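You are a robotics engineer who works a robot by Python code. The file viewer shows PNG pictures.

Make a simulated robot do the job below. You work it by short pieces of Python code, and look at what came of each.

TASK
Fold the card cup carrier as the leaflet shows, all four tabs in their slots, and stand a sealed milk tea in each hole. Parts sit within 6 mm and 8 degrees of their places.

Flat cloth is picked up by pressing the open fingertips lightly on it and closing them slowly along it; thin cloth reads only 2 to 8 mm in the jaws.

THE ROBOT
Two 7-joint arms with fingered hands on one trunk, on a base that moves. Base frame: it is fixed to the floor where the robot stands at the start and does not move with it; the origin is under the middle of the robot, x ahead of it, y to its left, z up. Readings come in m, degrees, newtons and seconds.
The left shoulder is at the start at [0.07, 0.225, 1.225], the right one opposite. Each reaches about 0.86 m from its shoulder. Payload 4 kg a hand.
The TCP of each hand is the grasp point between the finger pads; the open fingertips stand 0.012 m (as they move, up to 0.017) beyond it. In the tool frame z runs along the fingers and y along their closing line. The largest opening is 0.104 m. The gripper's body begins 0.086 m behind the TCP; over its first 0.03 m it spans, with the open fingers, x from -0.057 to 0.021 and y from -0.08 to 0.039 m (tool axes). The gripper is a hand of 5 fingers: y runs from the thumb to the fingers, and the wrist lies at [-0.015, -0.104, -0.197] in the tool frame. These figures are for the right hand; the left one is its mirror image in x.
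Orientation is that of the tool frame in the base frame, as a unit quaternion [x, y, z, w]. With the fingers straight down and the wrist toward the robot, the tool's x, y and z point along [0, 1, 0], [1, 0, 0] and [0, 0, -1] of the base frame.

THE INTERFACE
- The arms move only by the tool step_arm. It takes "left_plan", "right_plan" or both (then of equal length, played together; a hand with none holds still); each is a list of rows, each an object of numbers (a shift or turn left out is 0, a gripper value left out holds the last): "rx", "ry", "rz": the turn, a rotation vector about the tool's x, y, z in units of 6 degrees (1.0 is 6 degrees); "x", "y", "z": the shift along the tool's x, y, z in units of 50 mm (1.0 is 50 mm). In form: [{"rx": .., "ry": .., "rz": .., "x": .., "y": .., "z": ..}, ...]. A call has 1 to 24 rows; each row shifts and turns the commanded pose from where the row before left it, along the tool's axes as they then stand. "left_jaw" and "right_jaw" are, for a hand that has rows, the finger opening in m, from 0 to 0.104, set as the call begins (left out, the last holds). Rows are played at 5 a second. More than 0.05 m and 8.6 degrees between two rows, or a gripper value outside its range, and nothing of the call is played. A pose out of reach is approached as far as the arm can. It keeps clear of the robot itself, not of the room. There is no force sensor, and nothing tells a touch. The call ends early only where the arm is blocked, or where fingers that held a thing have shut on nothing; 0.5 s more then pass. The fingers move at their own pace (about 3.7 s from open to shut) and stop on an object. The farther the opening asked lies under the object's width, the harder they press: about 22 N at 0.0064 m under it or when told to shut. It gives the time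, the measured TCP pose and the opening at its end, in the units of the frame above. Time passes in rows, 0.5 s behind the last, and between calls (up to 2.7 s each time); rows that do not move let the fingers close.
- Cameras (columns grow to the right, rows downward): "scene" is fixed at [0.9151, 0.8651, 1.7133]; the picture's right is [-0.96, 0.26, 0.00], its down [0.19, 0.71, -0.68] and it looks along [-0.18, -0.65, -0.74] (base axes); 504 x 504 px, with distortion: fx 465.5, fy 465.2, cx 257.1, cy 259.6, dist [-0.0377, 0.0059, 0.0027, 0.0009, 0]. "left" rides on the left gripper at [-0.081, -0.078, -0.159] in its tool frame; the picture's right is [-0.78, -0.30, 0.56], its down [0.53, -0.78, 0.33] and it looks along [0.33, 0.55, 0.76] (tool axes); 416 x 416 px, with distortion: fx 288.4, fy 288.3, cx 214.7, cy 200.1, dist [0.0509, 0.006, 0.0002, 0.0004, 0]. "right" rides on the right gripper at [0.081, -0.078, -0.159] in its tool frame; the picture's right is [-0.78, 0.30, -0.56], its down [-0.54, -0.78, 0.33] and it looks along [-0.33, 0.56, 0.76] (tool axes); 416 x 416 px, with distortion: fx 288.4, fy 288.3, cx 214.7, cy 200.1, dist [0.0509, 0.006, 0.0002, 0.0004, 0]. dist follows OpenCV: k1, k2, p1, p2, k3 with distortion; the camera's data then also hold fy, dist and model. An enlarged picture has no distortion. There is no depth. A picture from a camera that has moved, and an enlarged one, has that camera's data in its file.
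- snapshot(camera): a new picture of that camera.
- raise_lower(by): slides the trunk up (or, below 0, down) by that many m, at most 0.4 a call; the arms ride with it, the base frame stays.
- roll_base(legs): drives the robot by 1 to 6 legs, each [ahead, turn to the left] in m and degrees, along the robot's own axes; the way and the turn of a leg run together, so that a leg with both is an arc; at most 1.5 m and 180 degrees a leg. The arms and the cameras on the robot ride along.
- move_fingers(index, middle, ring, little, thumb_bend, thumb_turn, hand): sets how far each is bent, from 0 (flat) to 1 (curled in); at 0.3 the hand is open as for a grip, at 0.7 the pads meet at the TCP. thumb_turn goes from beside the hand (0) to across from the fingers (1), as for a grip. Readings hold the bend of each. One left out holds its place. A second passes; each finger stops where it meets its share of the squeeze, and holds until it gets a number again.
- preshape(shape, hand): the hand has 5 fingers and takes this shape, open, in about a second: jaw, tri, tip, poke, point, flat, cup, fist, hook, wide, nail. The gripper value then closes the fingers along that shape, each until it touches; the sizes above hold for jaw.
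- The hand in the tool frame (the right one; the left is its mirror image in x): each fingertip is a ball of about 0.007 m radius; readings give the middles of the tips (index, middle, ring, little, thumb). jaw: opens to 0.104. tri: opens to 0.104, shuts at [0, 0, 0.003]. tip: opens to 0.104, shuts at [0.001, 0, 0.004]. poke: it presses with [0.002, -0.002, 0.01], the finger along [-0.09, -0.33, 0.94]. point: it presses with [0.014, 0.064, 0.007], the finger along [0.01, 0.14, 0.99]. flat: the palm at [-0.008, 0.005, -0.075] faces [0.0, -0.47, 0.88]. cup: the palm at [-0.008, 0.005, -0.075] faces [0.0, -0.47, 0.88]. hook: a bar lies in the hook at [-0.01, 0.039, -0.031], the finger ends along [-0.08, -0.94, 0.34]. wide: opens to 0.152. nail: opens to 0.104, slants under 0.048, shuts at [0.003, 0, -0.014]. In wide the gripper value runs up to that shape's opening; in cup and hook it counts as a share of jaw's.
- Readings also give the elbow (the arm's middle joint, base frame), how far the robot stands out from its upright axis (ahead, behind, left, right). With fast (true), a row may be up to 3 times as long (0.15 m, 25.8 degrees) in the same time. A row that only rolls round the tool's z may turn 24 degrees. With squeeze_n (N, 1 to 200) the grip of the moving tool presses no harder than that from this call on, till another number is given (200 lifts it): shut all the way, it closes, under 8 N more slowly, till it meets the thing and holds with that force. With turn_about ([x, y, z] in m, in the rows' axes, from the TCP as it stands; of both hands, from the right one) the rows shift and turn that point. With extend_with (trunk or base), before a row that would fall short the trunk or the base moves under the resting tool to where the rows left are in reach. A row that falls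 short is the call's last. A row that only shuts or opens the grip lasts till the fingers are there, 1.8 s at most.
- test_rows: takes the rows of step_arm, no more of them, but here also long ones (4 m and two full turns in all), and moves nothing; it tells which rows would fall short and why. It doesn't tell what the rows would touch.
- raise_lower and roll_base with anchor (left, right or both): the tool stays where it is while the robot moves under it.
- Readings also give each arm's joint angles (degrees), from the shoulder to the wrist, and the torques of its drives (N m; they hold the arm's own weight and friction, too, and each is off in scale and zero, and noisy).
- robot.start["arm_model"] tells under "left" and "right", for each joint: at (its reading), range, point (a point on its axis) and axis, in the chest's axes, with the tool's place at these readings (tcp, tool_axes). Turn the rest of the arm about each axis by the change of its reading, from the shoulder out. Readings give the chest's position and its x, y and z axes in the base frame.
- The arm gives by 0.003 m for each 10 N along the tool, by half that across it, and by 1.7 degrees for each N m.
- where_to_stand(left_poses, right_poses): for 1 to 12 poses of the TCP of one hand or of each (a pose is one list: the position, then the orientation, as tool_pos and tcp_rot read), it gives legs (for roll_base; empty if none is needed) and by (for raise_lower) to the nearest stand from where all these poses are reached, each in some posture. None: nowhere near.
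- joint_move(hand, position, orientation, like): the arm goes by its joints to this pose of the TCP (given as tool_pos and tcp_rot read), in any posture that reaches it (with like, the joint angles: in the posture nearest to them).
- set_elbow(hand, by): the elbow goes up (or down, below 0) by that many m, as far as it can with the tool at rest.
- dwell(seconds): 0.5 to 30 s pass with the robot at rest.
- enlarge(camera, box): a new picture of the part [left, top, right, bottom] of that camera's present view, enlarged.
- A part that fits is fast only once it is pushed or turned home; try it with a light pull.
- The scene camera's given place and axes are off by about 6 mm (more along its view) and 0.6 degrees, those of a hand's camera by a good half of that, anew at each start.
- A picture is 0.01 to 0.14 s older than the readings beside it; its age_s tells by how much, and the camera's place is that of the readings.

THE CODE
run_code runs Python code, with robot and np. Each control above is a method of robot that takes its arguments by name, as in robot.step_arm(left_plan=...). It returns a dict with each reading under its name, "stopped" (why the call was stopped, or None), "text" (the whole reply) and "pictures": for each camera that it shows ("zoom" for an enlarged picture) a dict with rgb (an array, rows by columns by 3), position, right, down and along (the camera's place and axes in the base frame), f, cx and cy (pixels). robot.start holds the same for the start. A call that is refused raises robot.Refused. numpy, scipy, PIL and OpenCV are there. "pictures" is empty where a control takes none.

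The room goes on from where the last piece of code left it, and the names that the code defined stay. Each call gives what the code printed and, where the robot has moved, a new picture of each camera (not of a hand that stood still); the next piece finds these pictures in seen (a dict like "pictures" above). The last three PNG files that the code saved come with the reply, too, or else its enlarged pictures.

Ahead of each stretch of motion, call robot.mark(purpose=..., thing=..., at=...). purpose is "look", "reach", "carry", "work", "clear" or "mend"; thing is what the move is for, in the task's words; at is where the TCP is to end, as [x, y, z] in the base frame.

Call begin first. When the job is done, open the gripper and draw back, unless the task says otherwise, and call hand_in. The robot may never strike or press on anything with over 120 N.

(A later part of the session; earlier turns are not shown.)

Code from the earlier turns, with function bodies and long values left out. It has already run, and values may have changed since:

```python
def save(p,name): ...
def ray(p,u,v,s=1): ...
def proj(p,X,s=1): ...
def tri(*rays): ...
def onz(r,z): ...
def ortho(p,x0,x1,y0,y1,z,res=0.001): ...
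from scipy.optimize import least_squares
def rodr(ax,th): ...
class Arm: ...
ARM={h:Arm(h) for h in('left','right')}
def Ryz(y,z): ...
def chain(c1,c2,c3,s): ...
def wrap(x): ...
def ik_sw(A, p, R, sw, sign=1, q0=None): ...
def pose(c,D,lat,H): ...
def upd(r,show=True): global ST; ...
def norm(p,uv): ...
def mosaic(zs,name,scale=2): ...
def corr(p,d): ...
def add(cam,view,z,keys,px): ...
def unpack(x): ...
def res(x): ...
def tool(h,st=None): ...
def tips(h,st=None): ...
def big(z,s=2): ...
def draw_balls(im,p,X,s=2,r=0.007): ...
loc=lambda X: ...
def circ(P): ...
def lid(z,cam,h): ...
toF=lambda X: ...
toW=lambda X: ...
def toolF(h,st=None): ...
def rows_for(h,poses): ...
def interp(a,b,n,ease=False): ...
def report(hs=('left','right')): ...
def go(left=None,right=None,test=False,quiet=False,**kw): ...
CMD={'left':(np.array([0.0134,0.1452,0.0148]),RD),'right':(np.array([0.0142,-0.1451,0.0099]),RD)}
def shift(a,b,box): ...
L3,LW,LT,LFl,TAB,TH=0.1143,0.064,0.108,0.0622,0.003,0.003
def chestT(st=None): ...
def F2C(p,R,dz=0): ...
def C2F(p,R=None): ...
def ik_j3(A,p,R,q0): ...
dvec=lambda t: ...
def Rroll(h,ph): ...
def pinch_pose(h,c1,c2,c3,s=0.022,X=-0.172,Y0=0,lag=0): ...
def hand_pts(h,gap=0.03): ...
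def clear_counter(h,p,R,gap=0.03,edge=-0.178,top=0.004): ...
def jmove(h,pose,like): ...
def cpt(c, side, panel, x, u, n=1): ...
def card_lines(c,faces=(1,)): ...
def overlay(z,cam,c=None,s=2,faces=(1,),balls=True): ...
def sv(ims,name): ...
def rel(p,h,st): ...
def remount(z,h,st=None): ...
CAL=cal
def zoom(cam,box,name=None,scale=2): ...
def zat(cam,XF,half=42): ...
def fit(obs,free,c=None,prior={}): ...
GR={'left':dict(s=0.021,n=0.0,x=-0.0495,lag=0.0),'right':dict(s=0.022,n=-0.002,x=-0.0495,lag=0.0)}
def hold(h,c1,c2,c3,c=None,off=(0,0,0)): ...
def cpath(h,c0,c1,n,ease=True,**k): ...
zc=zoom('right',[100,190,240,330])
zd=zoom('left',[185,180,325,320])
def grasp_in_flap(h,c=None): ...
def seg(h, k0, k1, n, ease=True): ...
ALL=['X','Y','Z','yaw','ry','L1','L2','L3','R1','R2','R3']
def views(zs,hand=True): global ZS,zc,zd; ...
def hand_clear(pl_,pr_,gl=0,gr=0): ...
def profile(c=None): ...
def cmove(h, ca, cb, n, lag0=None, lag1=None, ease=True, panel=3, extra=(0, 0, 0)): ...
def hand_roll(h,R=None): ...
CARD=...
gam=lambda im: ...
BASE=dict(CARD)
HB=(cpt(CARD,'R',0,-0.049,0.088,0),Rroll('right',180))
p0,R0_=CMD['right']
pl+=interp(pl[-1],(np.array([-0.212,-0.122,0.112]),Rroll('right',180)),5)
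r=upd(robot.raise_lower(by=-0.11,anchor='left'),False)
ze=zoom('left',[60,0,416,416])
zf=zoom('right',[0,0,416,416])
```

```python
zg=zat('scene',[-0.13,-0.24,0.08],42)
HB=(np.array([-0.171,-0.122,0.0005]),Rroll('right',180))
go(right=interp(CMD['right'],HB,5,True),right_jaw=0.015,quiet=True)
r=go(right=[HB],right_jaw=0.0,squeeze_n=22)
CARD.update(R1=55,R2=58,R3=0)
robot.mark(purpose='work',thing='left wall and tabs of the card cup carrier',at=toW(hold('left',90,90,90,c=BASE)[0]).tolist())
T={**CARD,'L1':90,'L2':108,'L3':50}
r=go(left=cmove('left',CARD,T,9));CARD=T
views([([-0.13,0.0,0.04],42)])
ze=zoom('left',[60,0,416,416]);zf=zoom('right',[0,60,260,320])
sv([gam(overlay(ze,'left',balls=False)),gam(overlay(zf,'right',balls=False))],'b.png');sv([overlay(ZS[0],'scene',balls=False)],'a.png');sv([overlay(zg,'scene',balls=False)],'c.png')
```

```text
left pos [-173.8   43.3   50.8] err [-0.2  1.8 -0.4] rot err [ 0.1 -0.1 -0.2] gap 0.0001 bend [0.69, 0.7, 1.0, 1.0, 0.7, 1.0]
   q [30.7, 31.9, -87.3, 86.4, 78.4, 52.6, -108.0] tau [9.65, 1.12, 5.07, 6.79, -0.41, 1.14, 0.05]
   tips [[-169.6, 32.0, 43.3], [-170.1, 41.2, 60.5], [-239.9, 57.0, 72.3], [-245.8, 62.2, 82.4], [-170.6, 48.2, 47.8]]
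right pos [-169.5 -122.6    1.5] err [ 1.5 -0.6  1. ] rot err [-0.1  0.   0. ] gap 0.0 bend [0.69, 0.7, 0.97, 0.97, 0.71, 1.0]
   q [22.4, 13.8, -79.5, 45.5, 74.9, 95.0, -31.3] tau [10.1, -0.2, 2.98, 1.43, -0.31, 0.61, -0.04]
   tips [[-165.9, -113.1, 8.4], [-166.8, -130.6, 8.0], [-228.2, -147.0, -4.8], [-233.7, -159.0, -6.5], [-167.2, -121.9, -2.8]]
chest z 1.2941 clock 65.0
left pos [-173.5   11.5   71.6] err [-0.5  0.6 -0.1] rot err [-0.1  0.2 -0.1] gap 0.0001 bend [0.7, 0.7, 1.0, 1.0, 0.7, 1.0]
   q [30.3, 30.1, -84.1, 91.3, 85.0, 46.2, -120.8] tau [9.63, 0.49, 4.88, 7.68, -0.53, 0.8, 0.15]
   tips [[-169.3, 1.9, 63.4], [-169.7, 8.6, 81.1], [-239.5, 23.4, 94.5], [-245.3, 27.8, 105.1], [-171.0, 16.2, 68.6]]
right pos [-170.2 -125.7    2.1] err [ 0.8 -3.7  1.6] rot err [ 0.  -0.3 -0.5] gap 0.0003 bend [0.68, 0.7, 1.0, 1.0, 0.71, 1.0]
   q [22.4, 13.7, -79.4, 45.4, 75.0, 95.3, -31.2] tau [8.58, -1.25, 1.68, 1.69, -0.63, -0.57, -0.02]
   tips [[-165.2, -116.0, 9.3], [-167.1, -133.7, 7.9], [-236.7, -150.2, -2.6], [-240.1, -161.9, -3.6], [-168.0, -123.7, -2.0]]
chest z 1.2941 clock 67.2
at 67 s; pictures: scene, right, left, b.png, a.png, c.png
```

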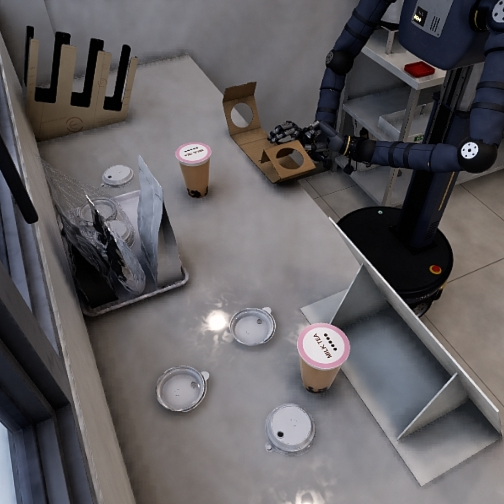

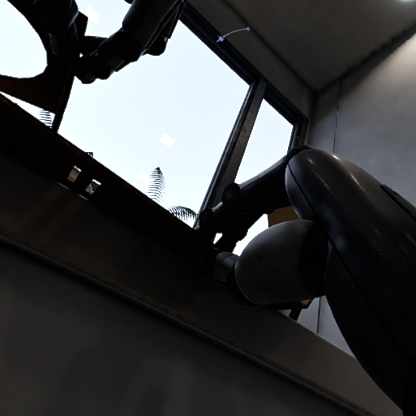

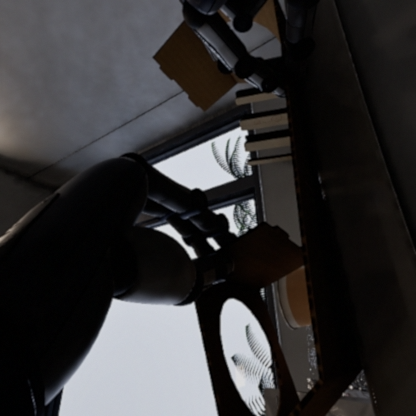

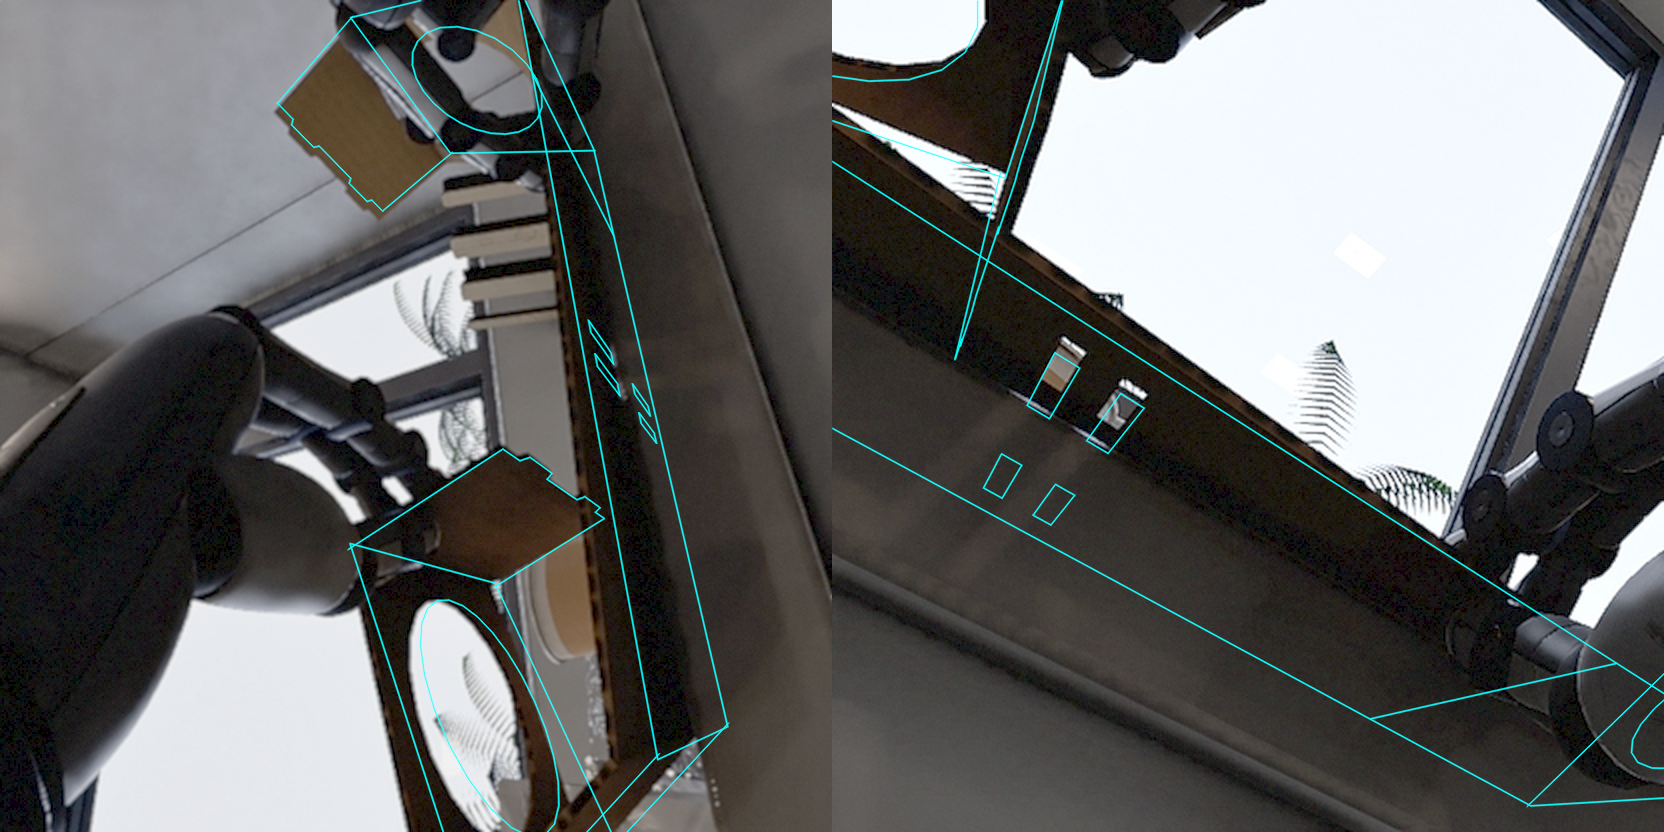

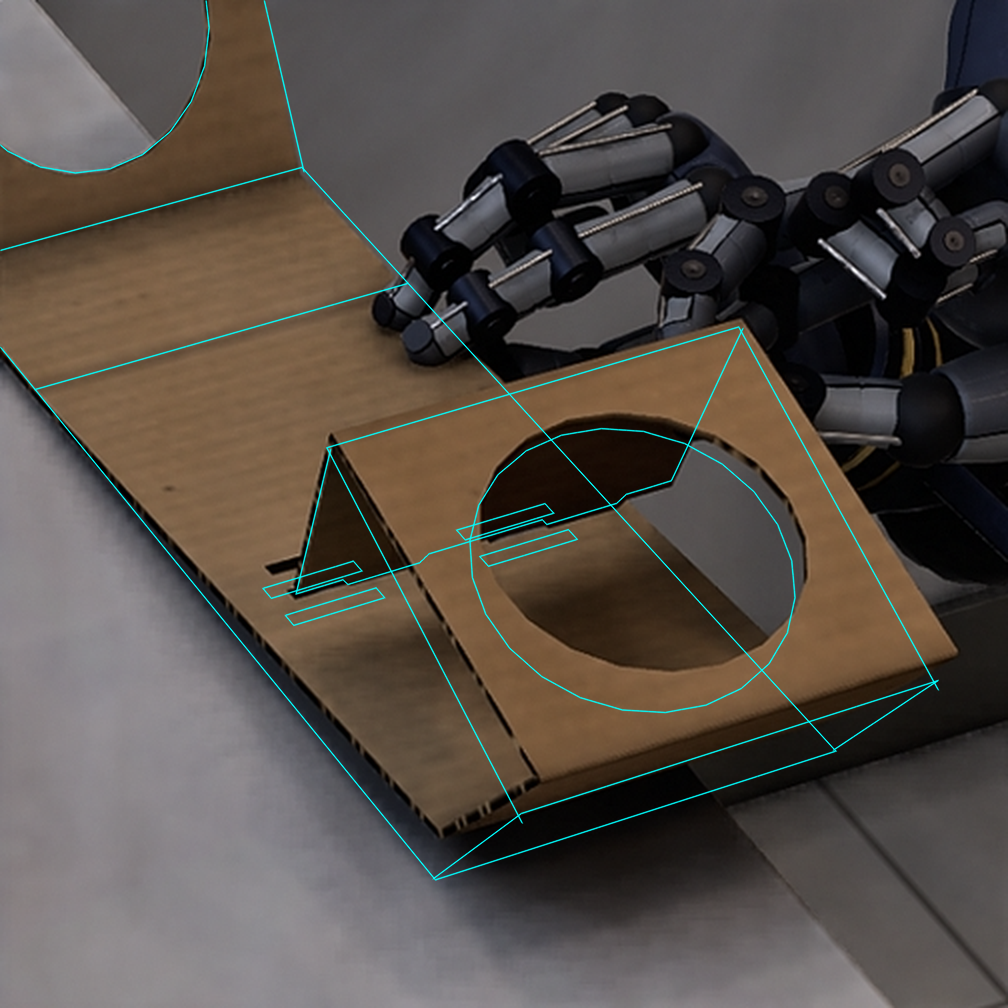

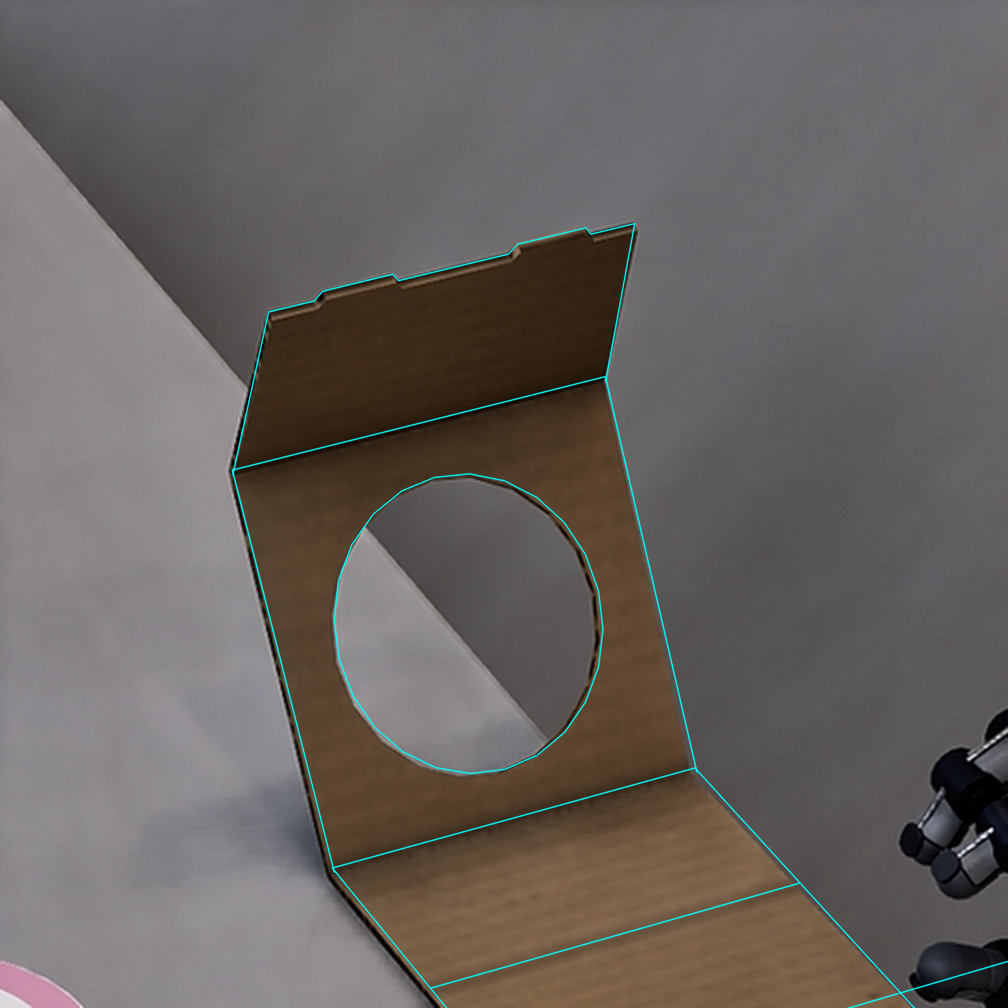

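```python
CARD.update(rx=3,Z=0.006)
CARD=fit([('scene',ZS[0],('R',0,.041,.0087),(264,566)),('scene',ZS[0],('R',0,.0462,.053),(169,488)),('scene',ZS[0],('R',1,-.056,0),(409,284)),('scene',ZS[0],('R',1,.056,0),(37,388)),
('scene',ZS[0],('L',3,.053,LFl),(298,592)),('scene',ZS[0],('L',2,.056,LT,-1),(331,433)),('scene',ZS[0],('L',2,-.056,LT,-1),(740,318)),('scene',ZS[0],('L',2,.056,0,-1),(539,776)),('scene',ZS[0],('L',2,-.056,0,-1),(957,651)),('scene',ZS[0],('L',0,.056,L3),(441,831)),
('right',zf,('L',0,-.041,.0087,-1),(232,335)),('right',zf,('R',0,-.041,.0087,-1),(315,393)),('left',ze,('L',3,-.053,LFl,-1),(500,443)),('left',ze,('L',0,-.056,L3),(604,760))],['X','Y','Z','yaw','rx','ry','L1','L2','L3'])
profile();grasp_in_flap('left');print(hand_roll('left'))
sv([gam(overlay(ze,'left',balls=False)),gam(overlay(zf,'right',balls=False))],'b.png');sv([overlay(ZS[0],'scene',balls=False)],'a.png')
```

```text
{'X': -122.6, 'Y': -34.0, 'Z': 7.1, 'yaw': 1.3, 'rx': 3.2, 'ry': -0.9, 'L1': 85.2, 'L2': 116.8, 'L3': 44.4, 'R1': 55, 'R2': 58, 'R3': 0} res px [ 0.  0.  1. -0. -1.  1. -2. -2.  1.  1.  1. -1.  4. -1. -2.  2. -1. -1. -2.  3. -2. -1.  1.  0.  2. -3. -3. -0.]
L [[-28.4, 8.4], [79.3, 14.4], [122.5, 61.6], [18.5, 90.7], [-4.2, 29.6]]
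R [[-41.1, 7.7], [-148.9, 1.8], [-212.8, -1.7], [-275.0, 86.5], [-252.9, 147.9]]
left tips in flap (x,u,n) [[-45.0, 31.1, -5.8], [-45.0, 12.2, -5.7], [-46.2, 21.2, 5.7]] tcp [-48.9  20.    0.3]
251.46463535798318
at 67 s; pictures: b.png, a.png
```

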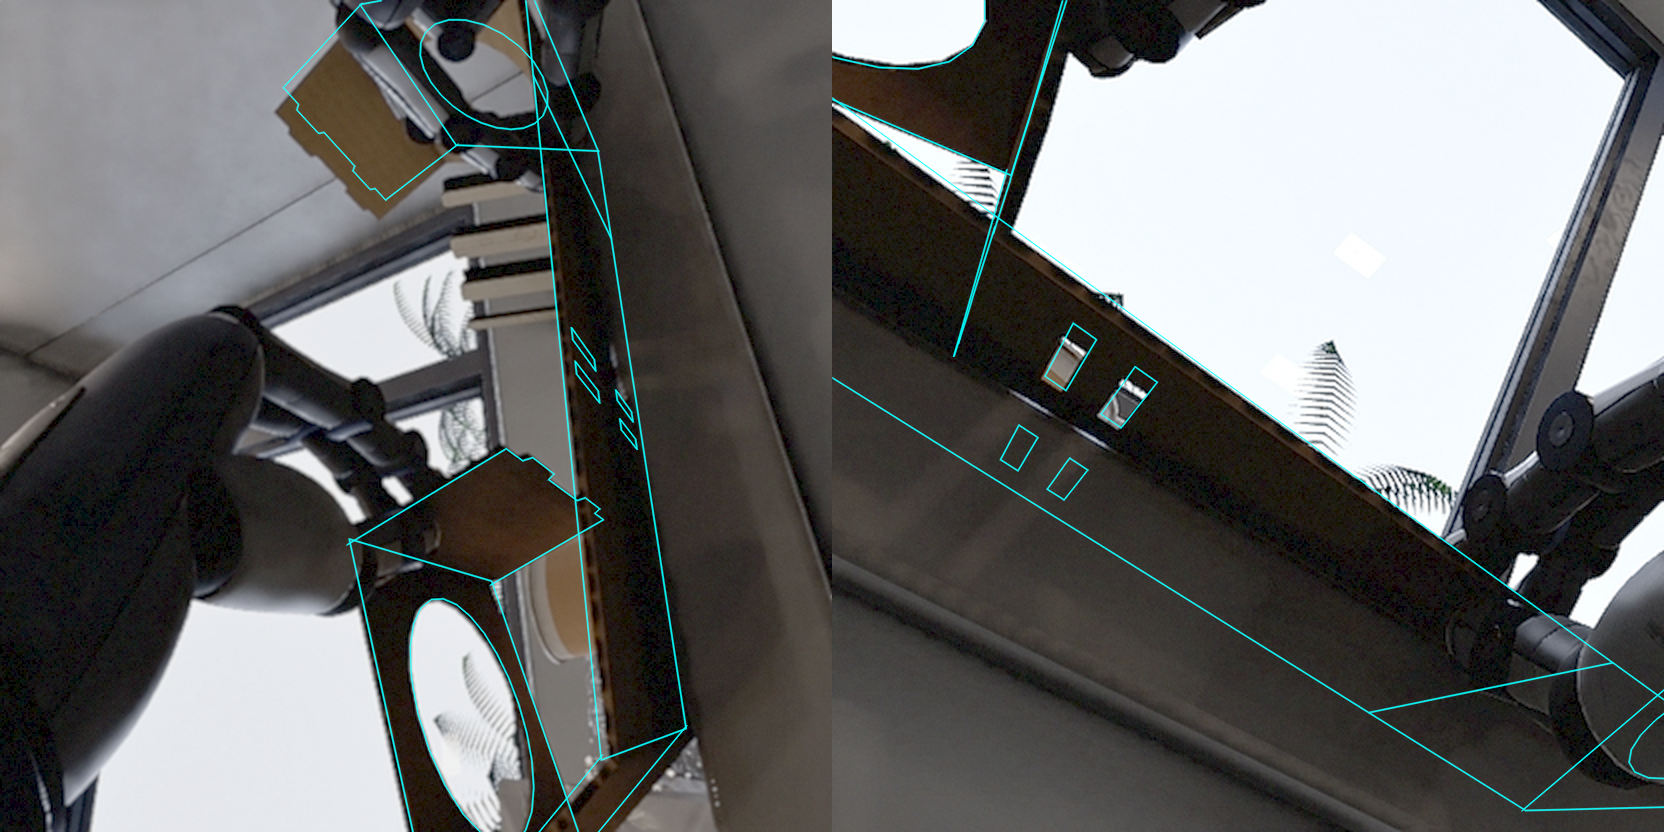

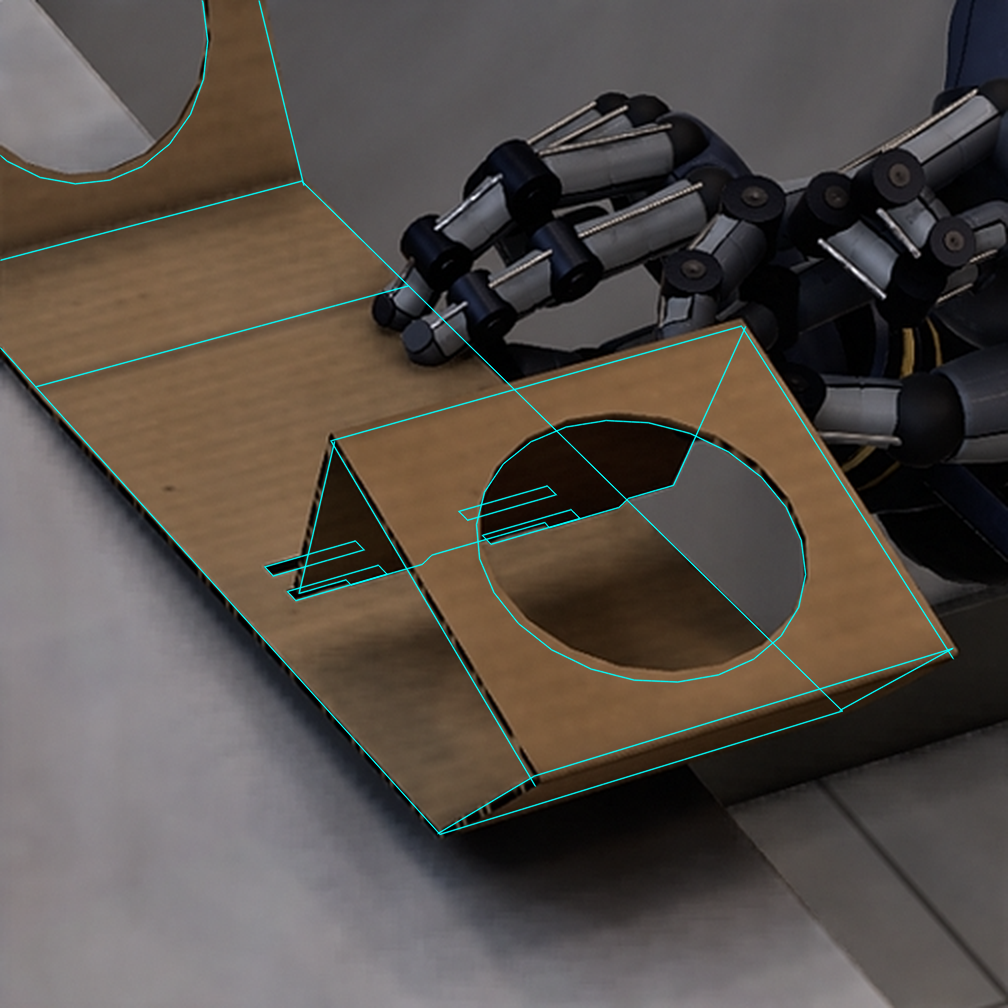

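```python
T={**CARD,'L1':89,'L2':90,'L3':84,'rx':1.0,'Z':0.0022,'Y':-0.035};profile(T)
r=go(left=cmove('left',CARD,T,9));CARD=T
def look2(Y=None):
    global zs,ze,zf
    Y=CARD['Y'] if Y is None else Y
    zs=zat('scene',[-0.125,Y+0.03,0.03],36);ze=zat('left',[-0.165,Y+0.006,0.015],60);zf=zat('right',[-0.165,Y+0.006,0.015],60)
    show2()
def show2():
    sv([gam(overlay(ze,'left',balls=False,faces=(-1,))),gam(overlay(zf,'right',balls=False,faces=(-1,)))],'b.png');sv([overlay(zs,'scene',balls=False),big(zs)],'a.png');sv([gam(big(ze)),gam(big(zf))],'c.png')
look2()
```

```text
L [[-29.4, 3.3], [78.6, 5.2], [84.1, 69.0], [-23.5, 78.4], [-30.2, 13.6]]
R [[-42.0, 3.1], [-150.0, 1.2], [-213.9, 0.1], [-272.8, 90.7], [-248.4, 151.1]]
left pos [-174.   -24.5   59.3] err [-1.9  1.7  1.1] rot err [ 0.2 -0.3  0.2] gap 0.0001 bend [0.7, 0.7, 1.0, 1.0, 0.7, 1.0]
   q [30.4, 25.6, -83.1, 91.7, 99.3, 39.2, -146.7] tau [9.85, -0.71, 4.87, 7.5, -0.54, 0.57, 0.08]
   tips [[-169.6, -31.0, 49.4], [-170.2, -29.6, 67.7], [-240.0, -19.4, 84.3], [-245.9, -17.9, 95.6], [-171.4, -19.2, 57.6]]
right pos [-169.2 -124.7    1.6] err [ 1.8 -2.7  1.1] rot err [-0.1 -0.2 -0.2] gap 0.0003 bend [0.68, 0.7, 1.0, 1.0, 0.71, 1.0]
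   q [22.4, 13.8, -79.4, 45.7, 74.9, 95.2, -31.4] tau [9.15, -0.19, 2.39, 1.17, -0.25, -0.05, -0.03]
   tips [[-164.3, -115.9, 7.7], [-166.2, -133.1, 9.1], [-235.6, -149.6, -2.9], [-238.9, -161.2, -3.9], [-167.0, -123.5, -3.4]]
chest z 1.2926 clock 69.9
at 70 s; pictures: scene, right, left, b.png, c.png
```

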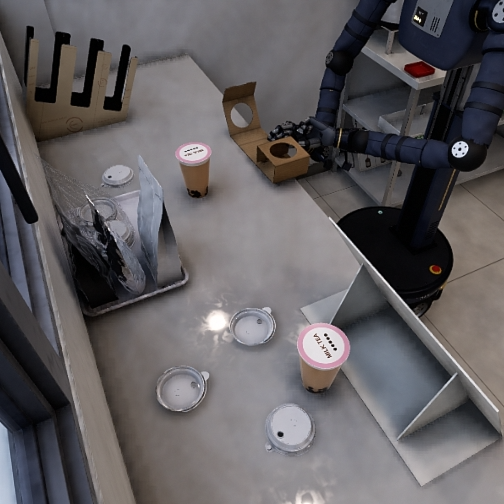

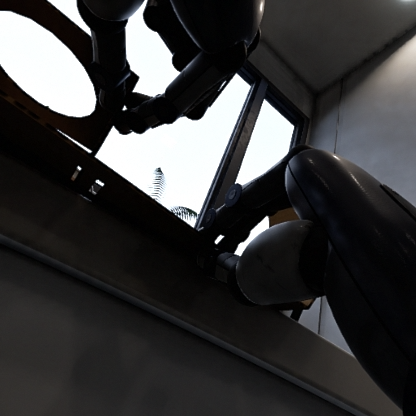

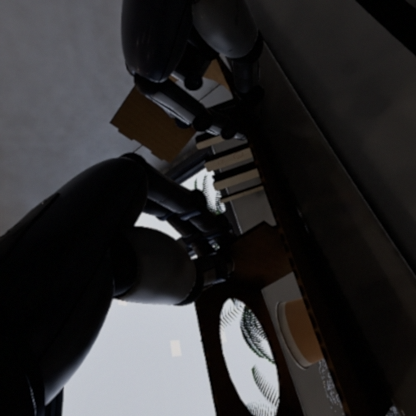

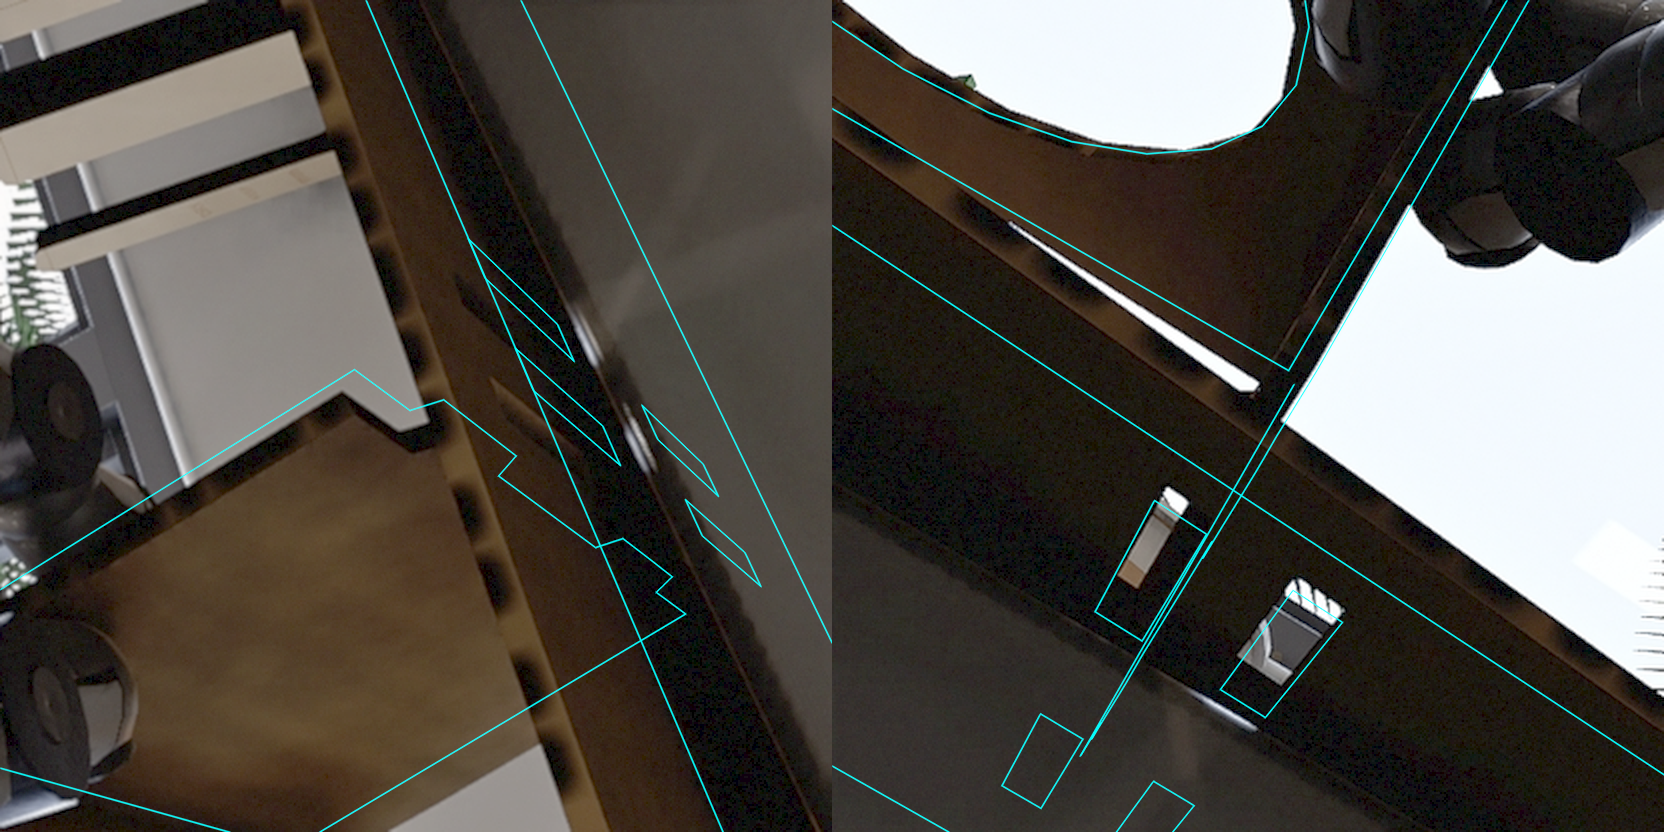

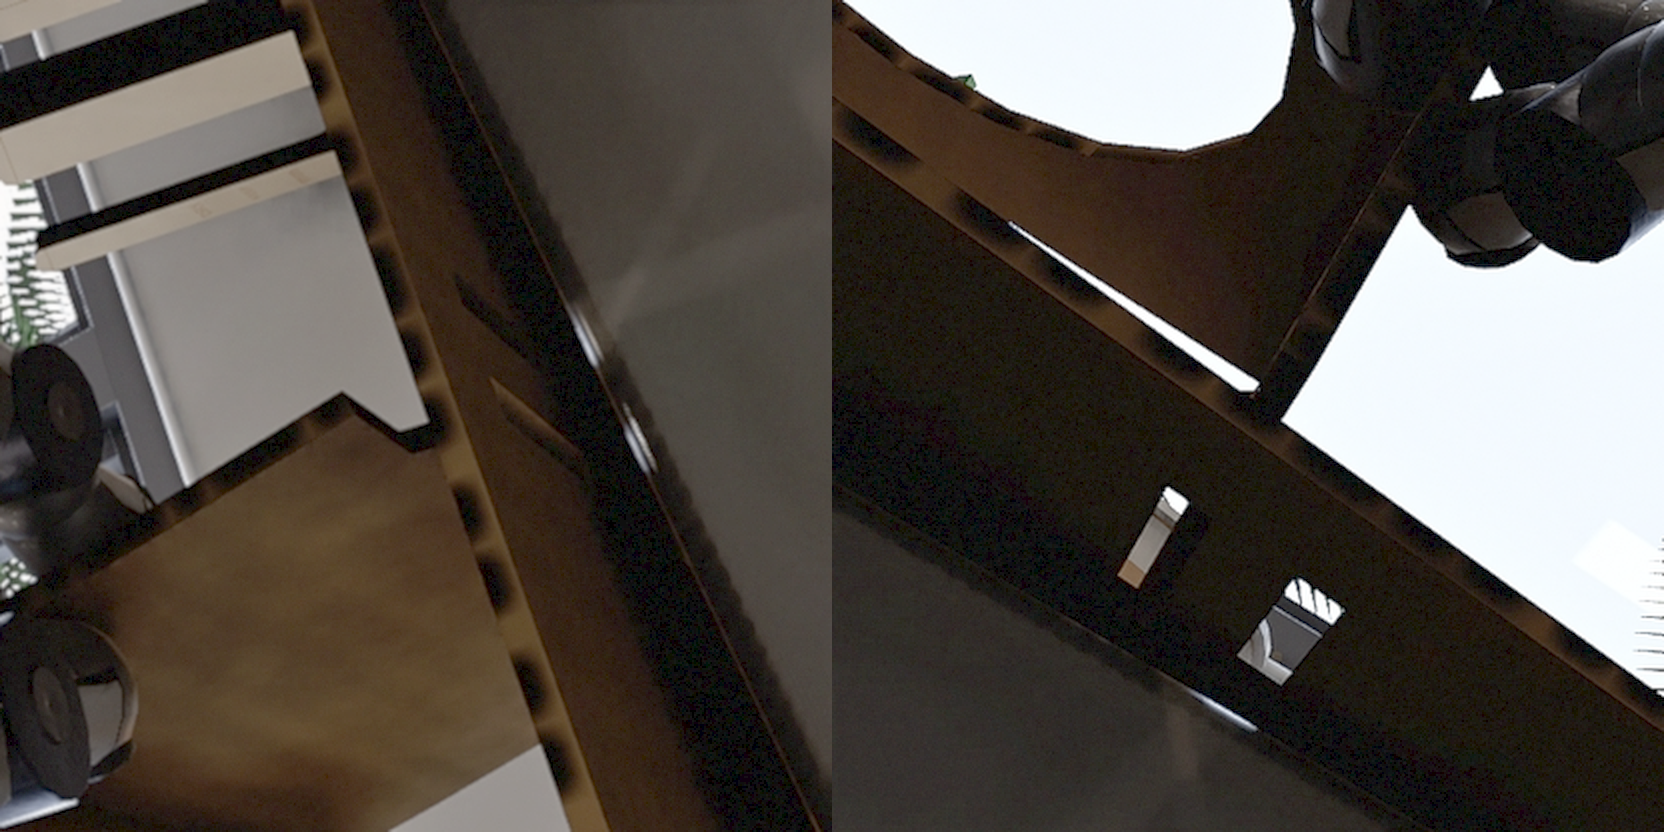

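View /workdir/runs/start0/a.png

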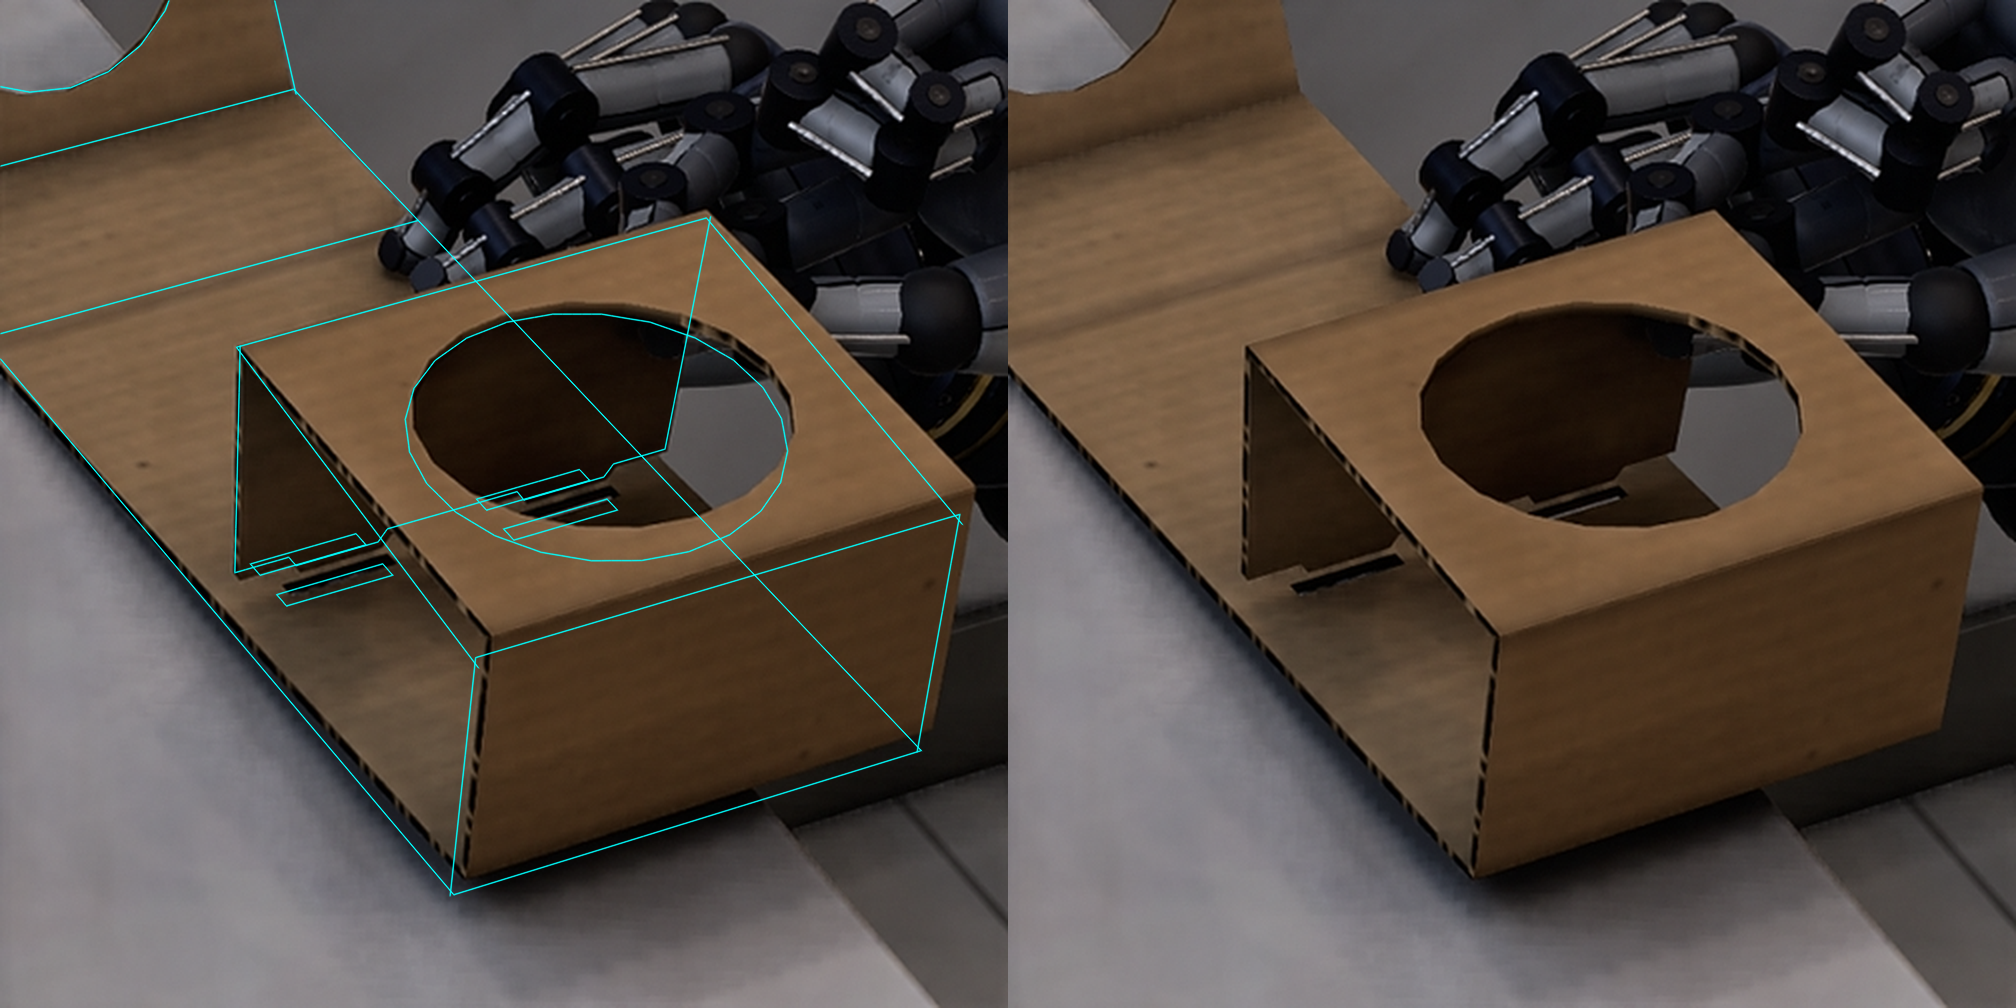

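```python
obsL=[('scene',zs,('L',0,.041,.004),(281,584)),('scene',zs,('L',0,.041,.0087),(291,594)),('scene',zs,('L',0,.015,.0087),(396,562)),('scene',zs,('L',0,-.041,.0087),(621,495)),('scene',zs,('R',0,.0462,.053),(143,465)),
('scene',zs,('L',3,.053,LFl),(240,579)),('scene',zs,('L',3,-.053,LFl),(667,451)),('scene',zs,('L',2,.056,LT,-1),(241,343)),('scene',zs,('L',2,-.056,LT,-1),(709,211)),('scene',zs,('L',2,.056,0,-1),(492,633)),('scene',zs,('L',2,-.056,0,-1),(973,486)),('scene',zs,('L',1,.056,0,-1),(470,877)),('scene',zs,('L',1,-.056,0,-1),(933,728)),
('right',zf,('L',0,-.041,.0087,1),(334,485)),('right',zf,('R',0,-.041,.0087,1),(514,609)),('right',zf,('R',0,-.041,.004,1),(465,576)),('right',zf,('R',0,-.015,.004,-1),(405,655)),('right',zf,('L',0,-.015,.0087,-1),(285,575)),
('left',ze,('L',3,-.053,LFl,-1),(342,391)),('left',ze,('L',3,-.04,LFl,-1),(400,431)),('left',ze,('L',0,-.041,.004,-1),(492,376))]
CARD=fit(obsL,['X','Y','Z','yaw','rx','ry','L1','L2','L3'])
def tabrel(k,c=None):
    c={**(c or CARD),'X':0,'Y':0,'Z':0,'yaw':0,'rx':0,'ry':0};p=cpt(c,k,3,0,LFl+TAB,0)*1000;print(k,'tab tip: from centre %.1f (slot 6.35), over base underside %.1f'%(abs(p[1]),p[2]))
profile();grasp_in_flap('left');tabrel('L');show2()
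```

```text
{'X': -121.4, 'Y': -33.8, 'Z': 6.8, 'yaw': 2.3, 'rx': 3.0, 'ry': -1.2, 'L1': 84.2, 'L2': 96.0, 'L3': 79.5, 'R1': 55, 'R2': 58, 'R3': 0} res px [ -6.  -3.  -6.  -2.  -5.  -2.  -7.  -1.  -9.  -4.  -4.  -7.  -4.  -5.   3.  -5.   2.  -5.   6.  -2.   7.  -1.  -4.  -2.  -3.  -0.  13. -22.  12.
 -18.  14. -19. -22.  22. -23.  20.   6.  -1.   3.   1.  15. -13.]
L [[-28.8, 8.0], [78.9, 13.7], [87.2, 77.1], [-20.6, 80.0], [-28.9, 15.3]]
R [[-41.4, 7.4], [-149.2, 1.7], [-213.0, -1.6], [-275.0, 86.8], [-252.7, 148.1]]
left tips in flap (x,u,n) [[-47.1, 31.2, -5.8], [-47.2, 12.8, -6.8], [-48.3, 21.5, 4.9]] tcp [-51.1  20.4  -0.5]
L tab tip: from centre 6.7 (slot 6.35), over base underside 8.8
at 70 s; pictures: b.png, c.png
```

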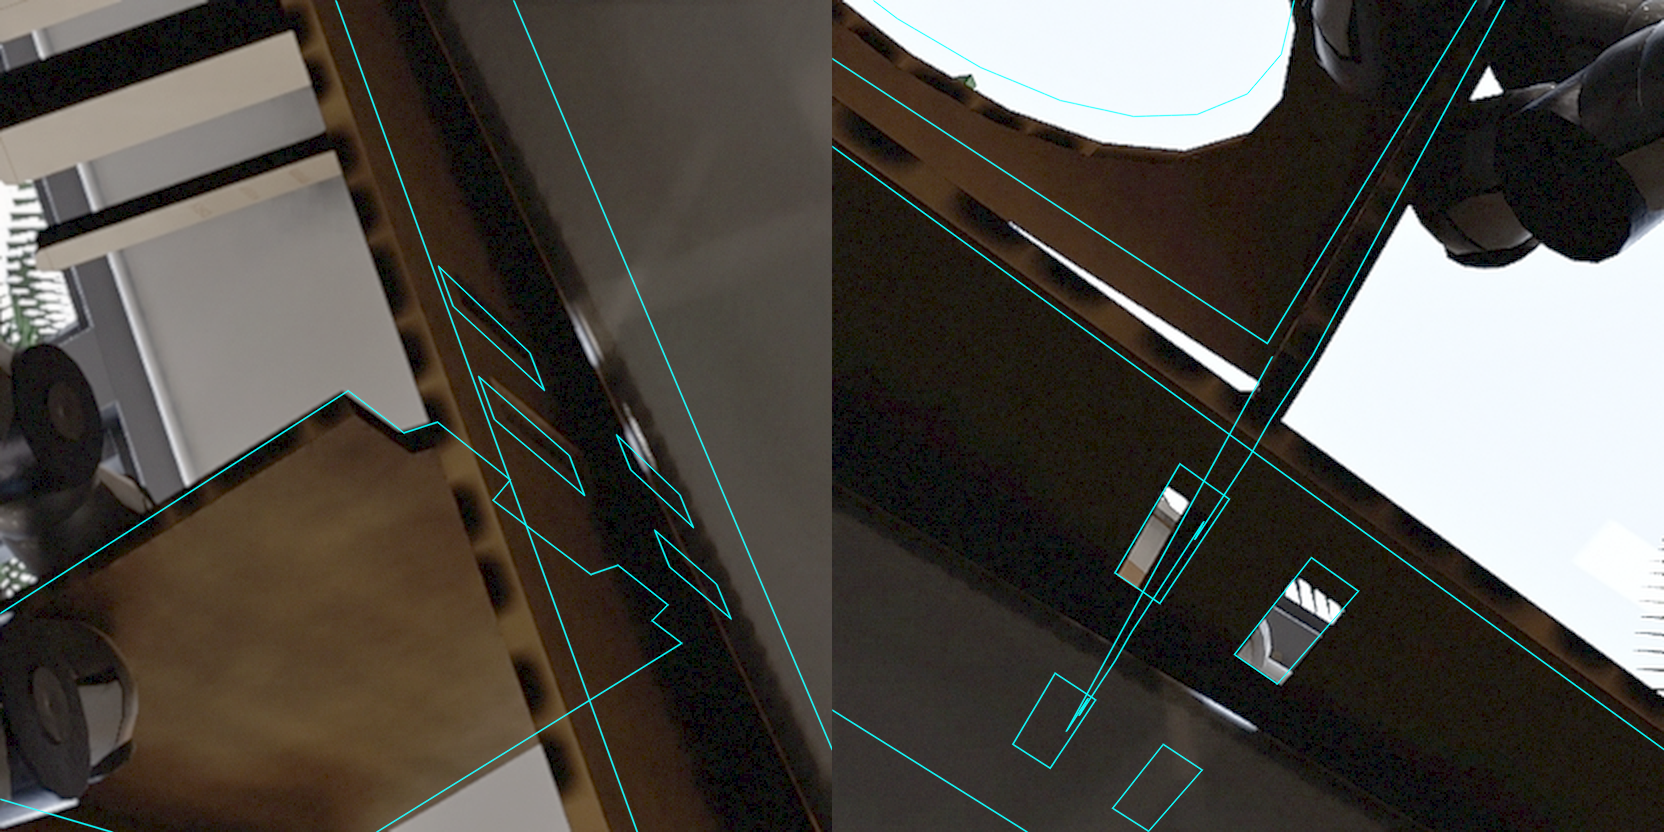

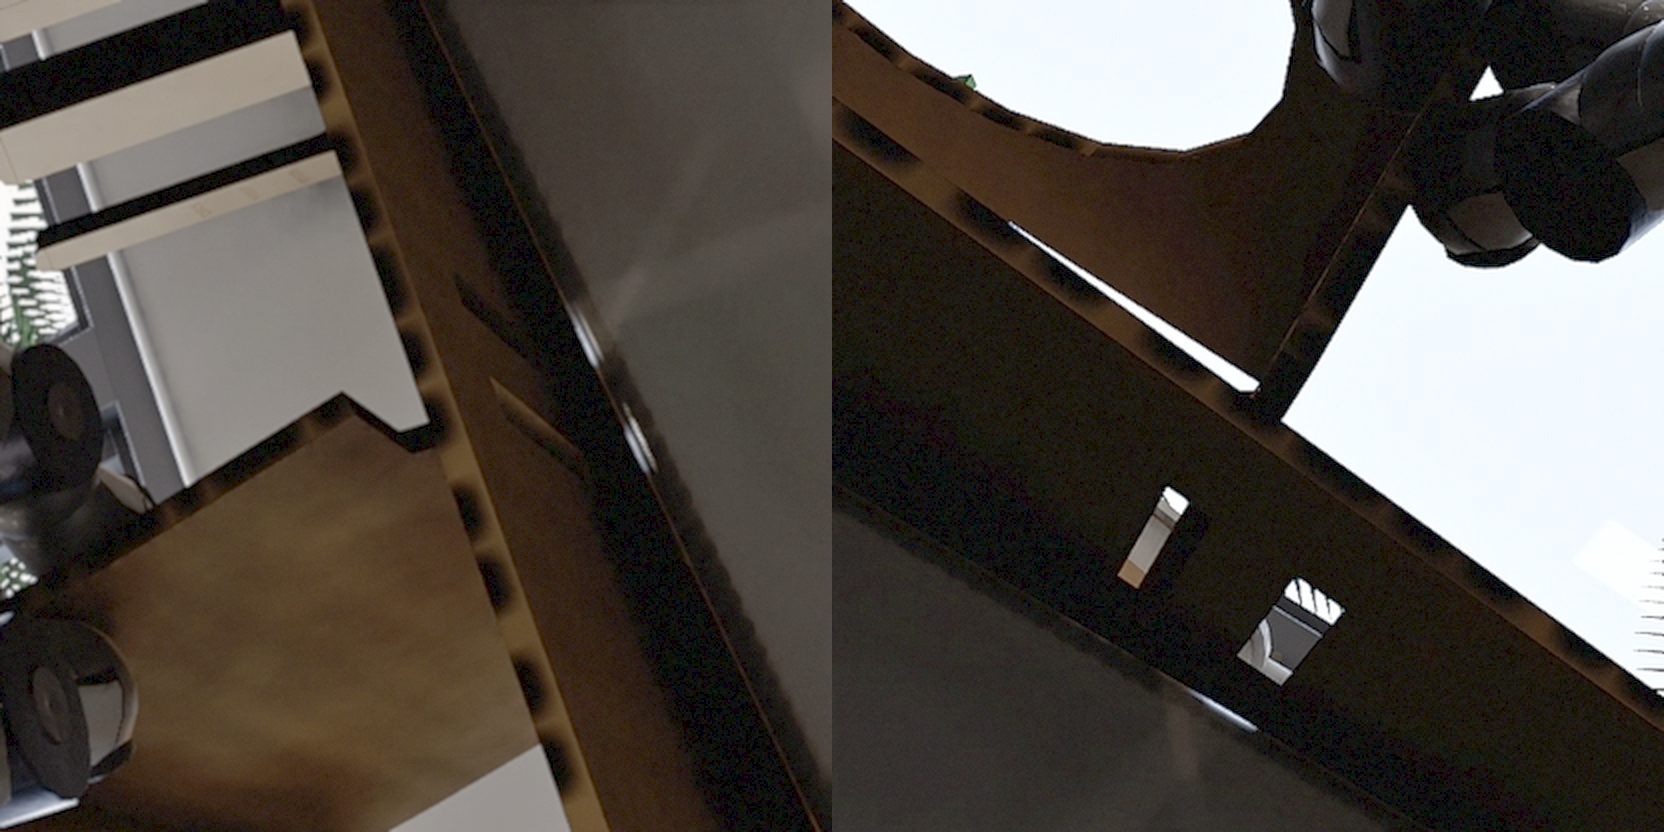

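```python
def fit(obs,free,c=None,prior={}):
    c=dict(c or CARD);zz=list({id(o[1]):o[1] for o in obs if o[0]!='scene'}.values());nf=len(free)
    def f(x):
        cc={**c,**dict(zip(free,x))};r=[];off={id(z):x[nf+3*i:nf+3*i+3] for i,z in enumerate(zz)}
        for cam,z,key,px in obs: r+=list((proj(corr(z,CAL[cam]),toW(cpt(cc,*key))-off.get(id(z),0),2)[0]-px)/2)
        for k,(m,s_) in prior.items(): r.append((cc[k]-m)/s_)
        return r+list(x[nf:]/0.0006)
    s_=least_squares(f,[c[k] for k in free]+[0.]*(3*len(zz)),x_scale=[0.001 if k in 'XYZ' else 1 for k in free]+[0.001]*(3*len(zz)));c.update(zip(free,map(float,s_.x)))
    for i,z in enumerate(zz): z['position']=z['position']+s_.x[nf+3*i:nf+3*i+3]
    print({k:round(v*(1000 if k in 'XYZ' else 1),1) for k,v in c.items()},'res px',(s_.fun*2).round(0),'cam',s_.x[nf:]*1000);return c
obsL[13:18]=[('right',zf,('L',0,-.041,.0087,-1),(334,485)),('right',zf,('R',0,-.041,.0087,-1),(514,609)),('right',zf,('R',0,-.041,.004,-1),(465,576)),('right',zf,('R',0,-.015,.0087,1),(452,685)),('right',zf,('L',0,-.015,.0087,1),(285,575))]
CARD=fit(obsL,['X','Y','Z','yaw','rx','ry','L1','L2','L3'])
profile();grasp_in_flap('left');tabrel('L');show2()
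```

```text
{'X': -122.8, 'Y': -33.5, 'Z': 6.3, 'yaw': 1.8, 'rx': 3.0, 'ry': -0.4, 'L1': 84.0, 'L2': 95.5, 'L3': 80.8, 'R1': 55, 'R2': 58, 'R3': 0} res px [-0. -0. -0.  0.  1.  0.  0. -1. -1. -2. -1.  0.  0. -1.  0.  2.  1. -2. -1.  0.  3. -3. -3.  3.  1.  1. -3. -2. -0.  2.  1.  1. -1. -1.  2. -2.  0.
 -0.  0.  0.  1. -1. -1.  3.  0.  1. -1. -4.] cam [-0.2815  0.9276  0.0637  0.2052 -0.3616 -1.2999]
L [[-28.2, 7.9], [79.6, 13.5], [86.6, 77.1], [-21.4, 78.5], [-29.0, 13.8]]
R [[-40.8, 7.3], [-148.6, 1.7], [-212.5, -1.6], [-274.3, 86.9], [-252.0, 148.2]]
left tips in flap (x,u,n) [[-46.3, 29.9, -5.6], [-46.8, 11.5, -6.5], [-47.8, 20.3, 5.1]] tcp [-50.5  19.2  -0.3]
L tab tip: from centre 5.9 (slot 6.35), over base underside 7.4
at 70 s; pictures: b.png, c.png
```

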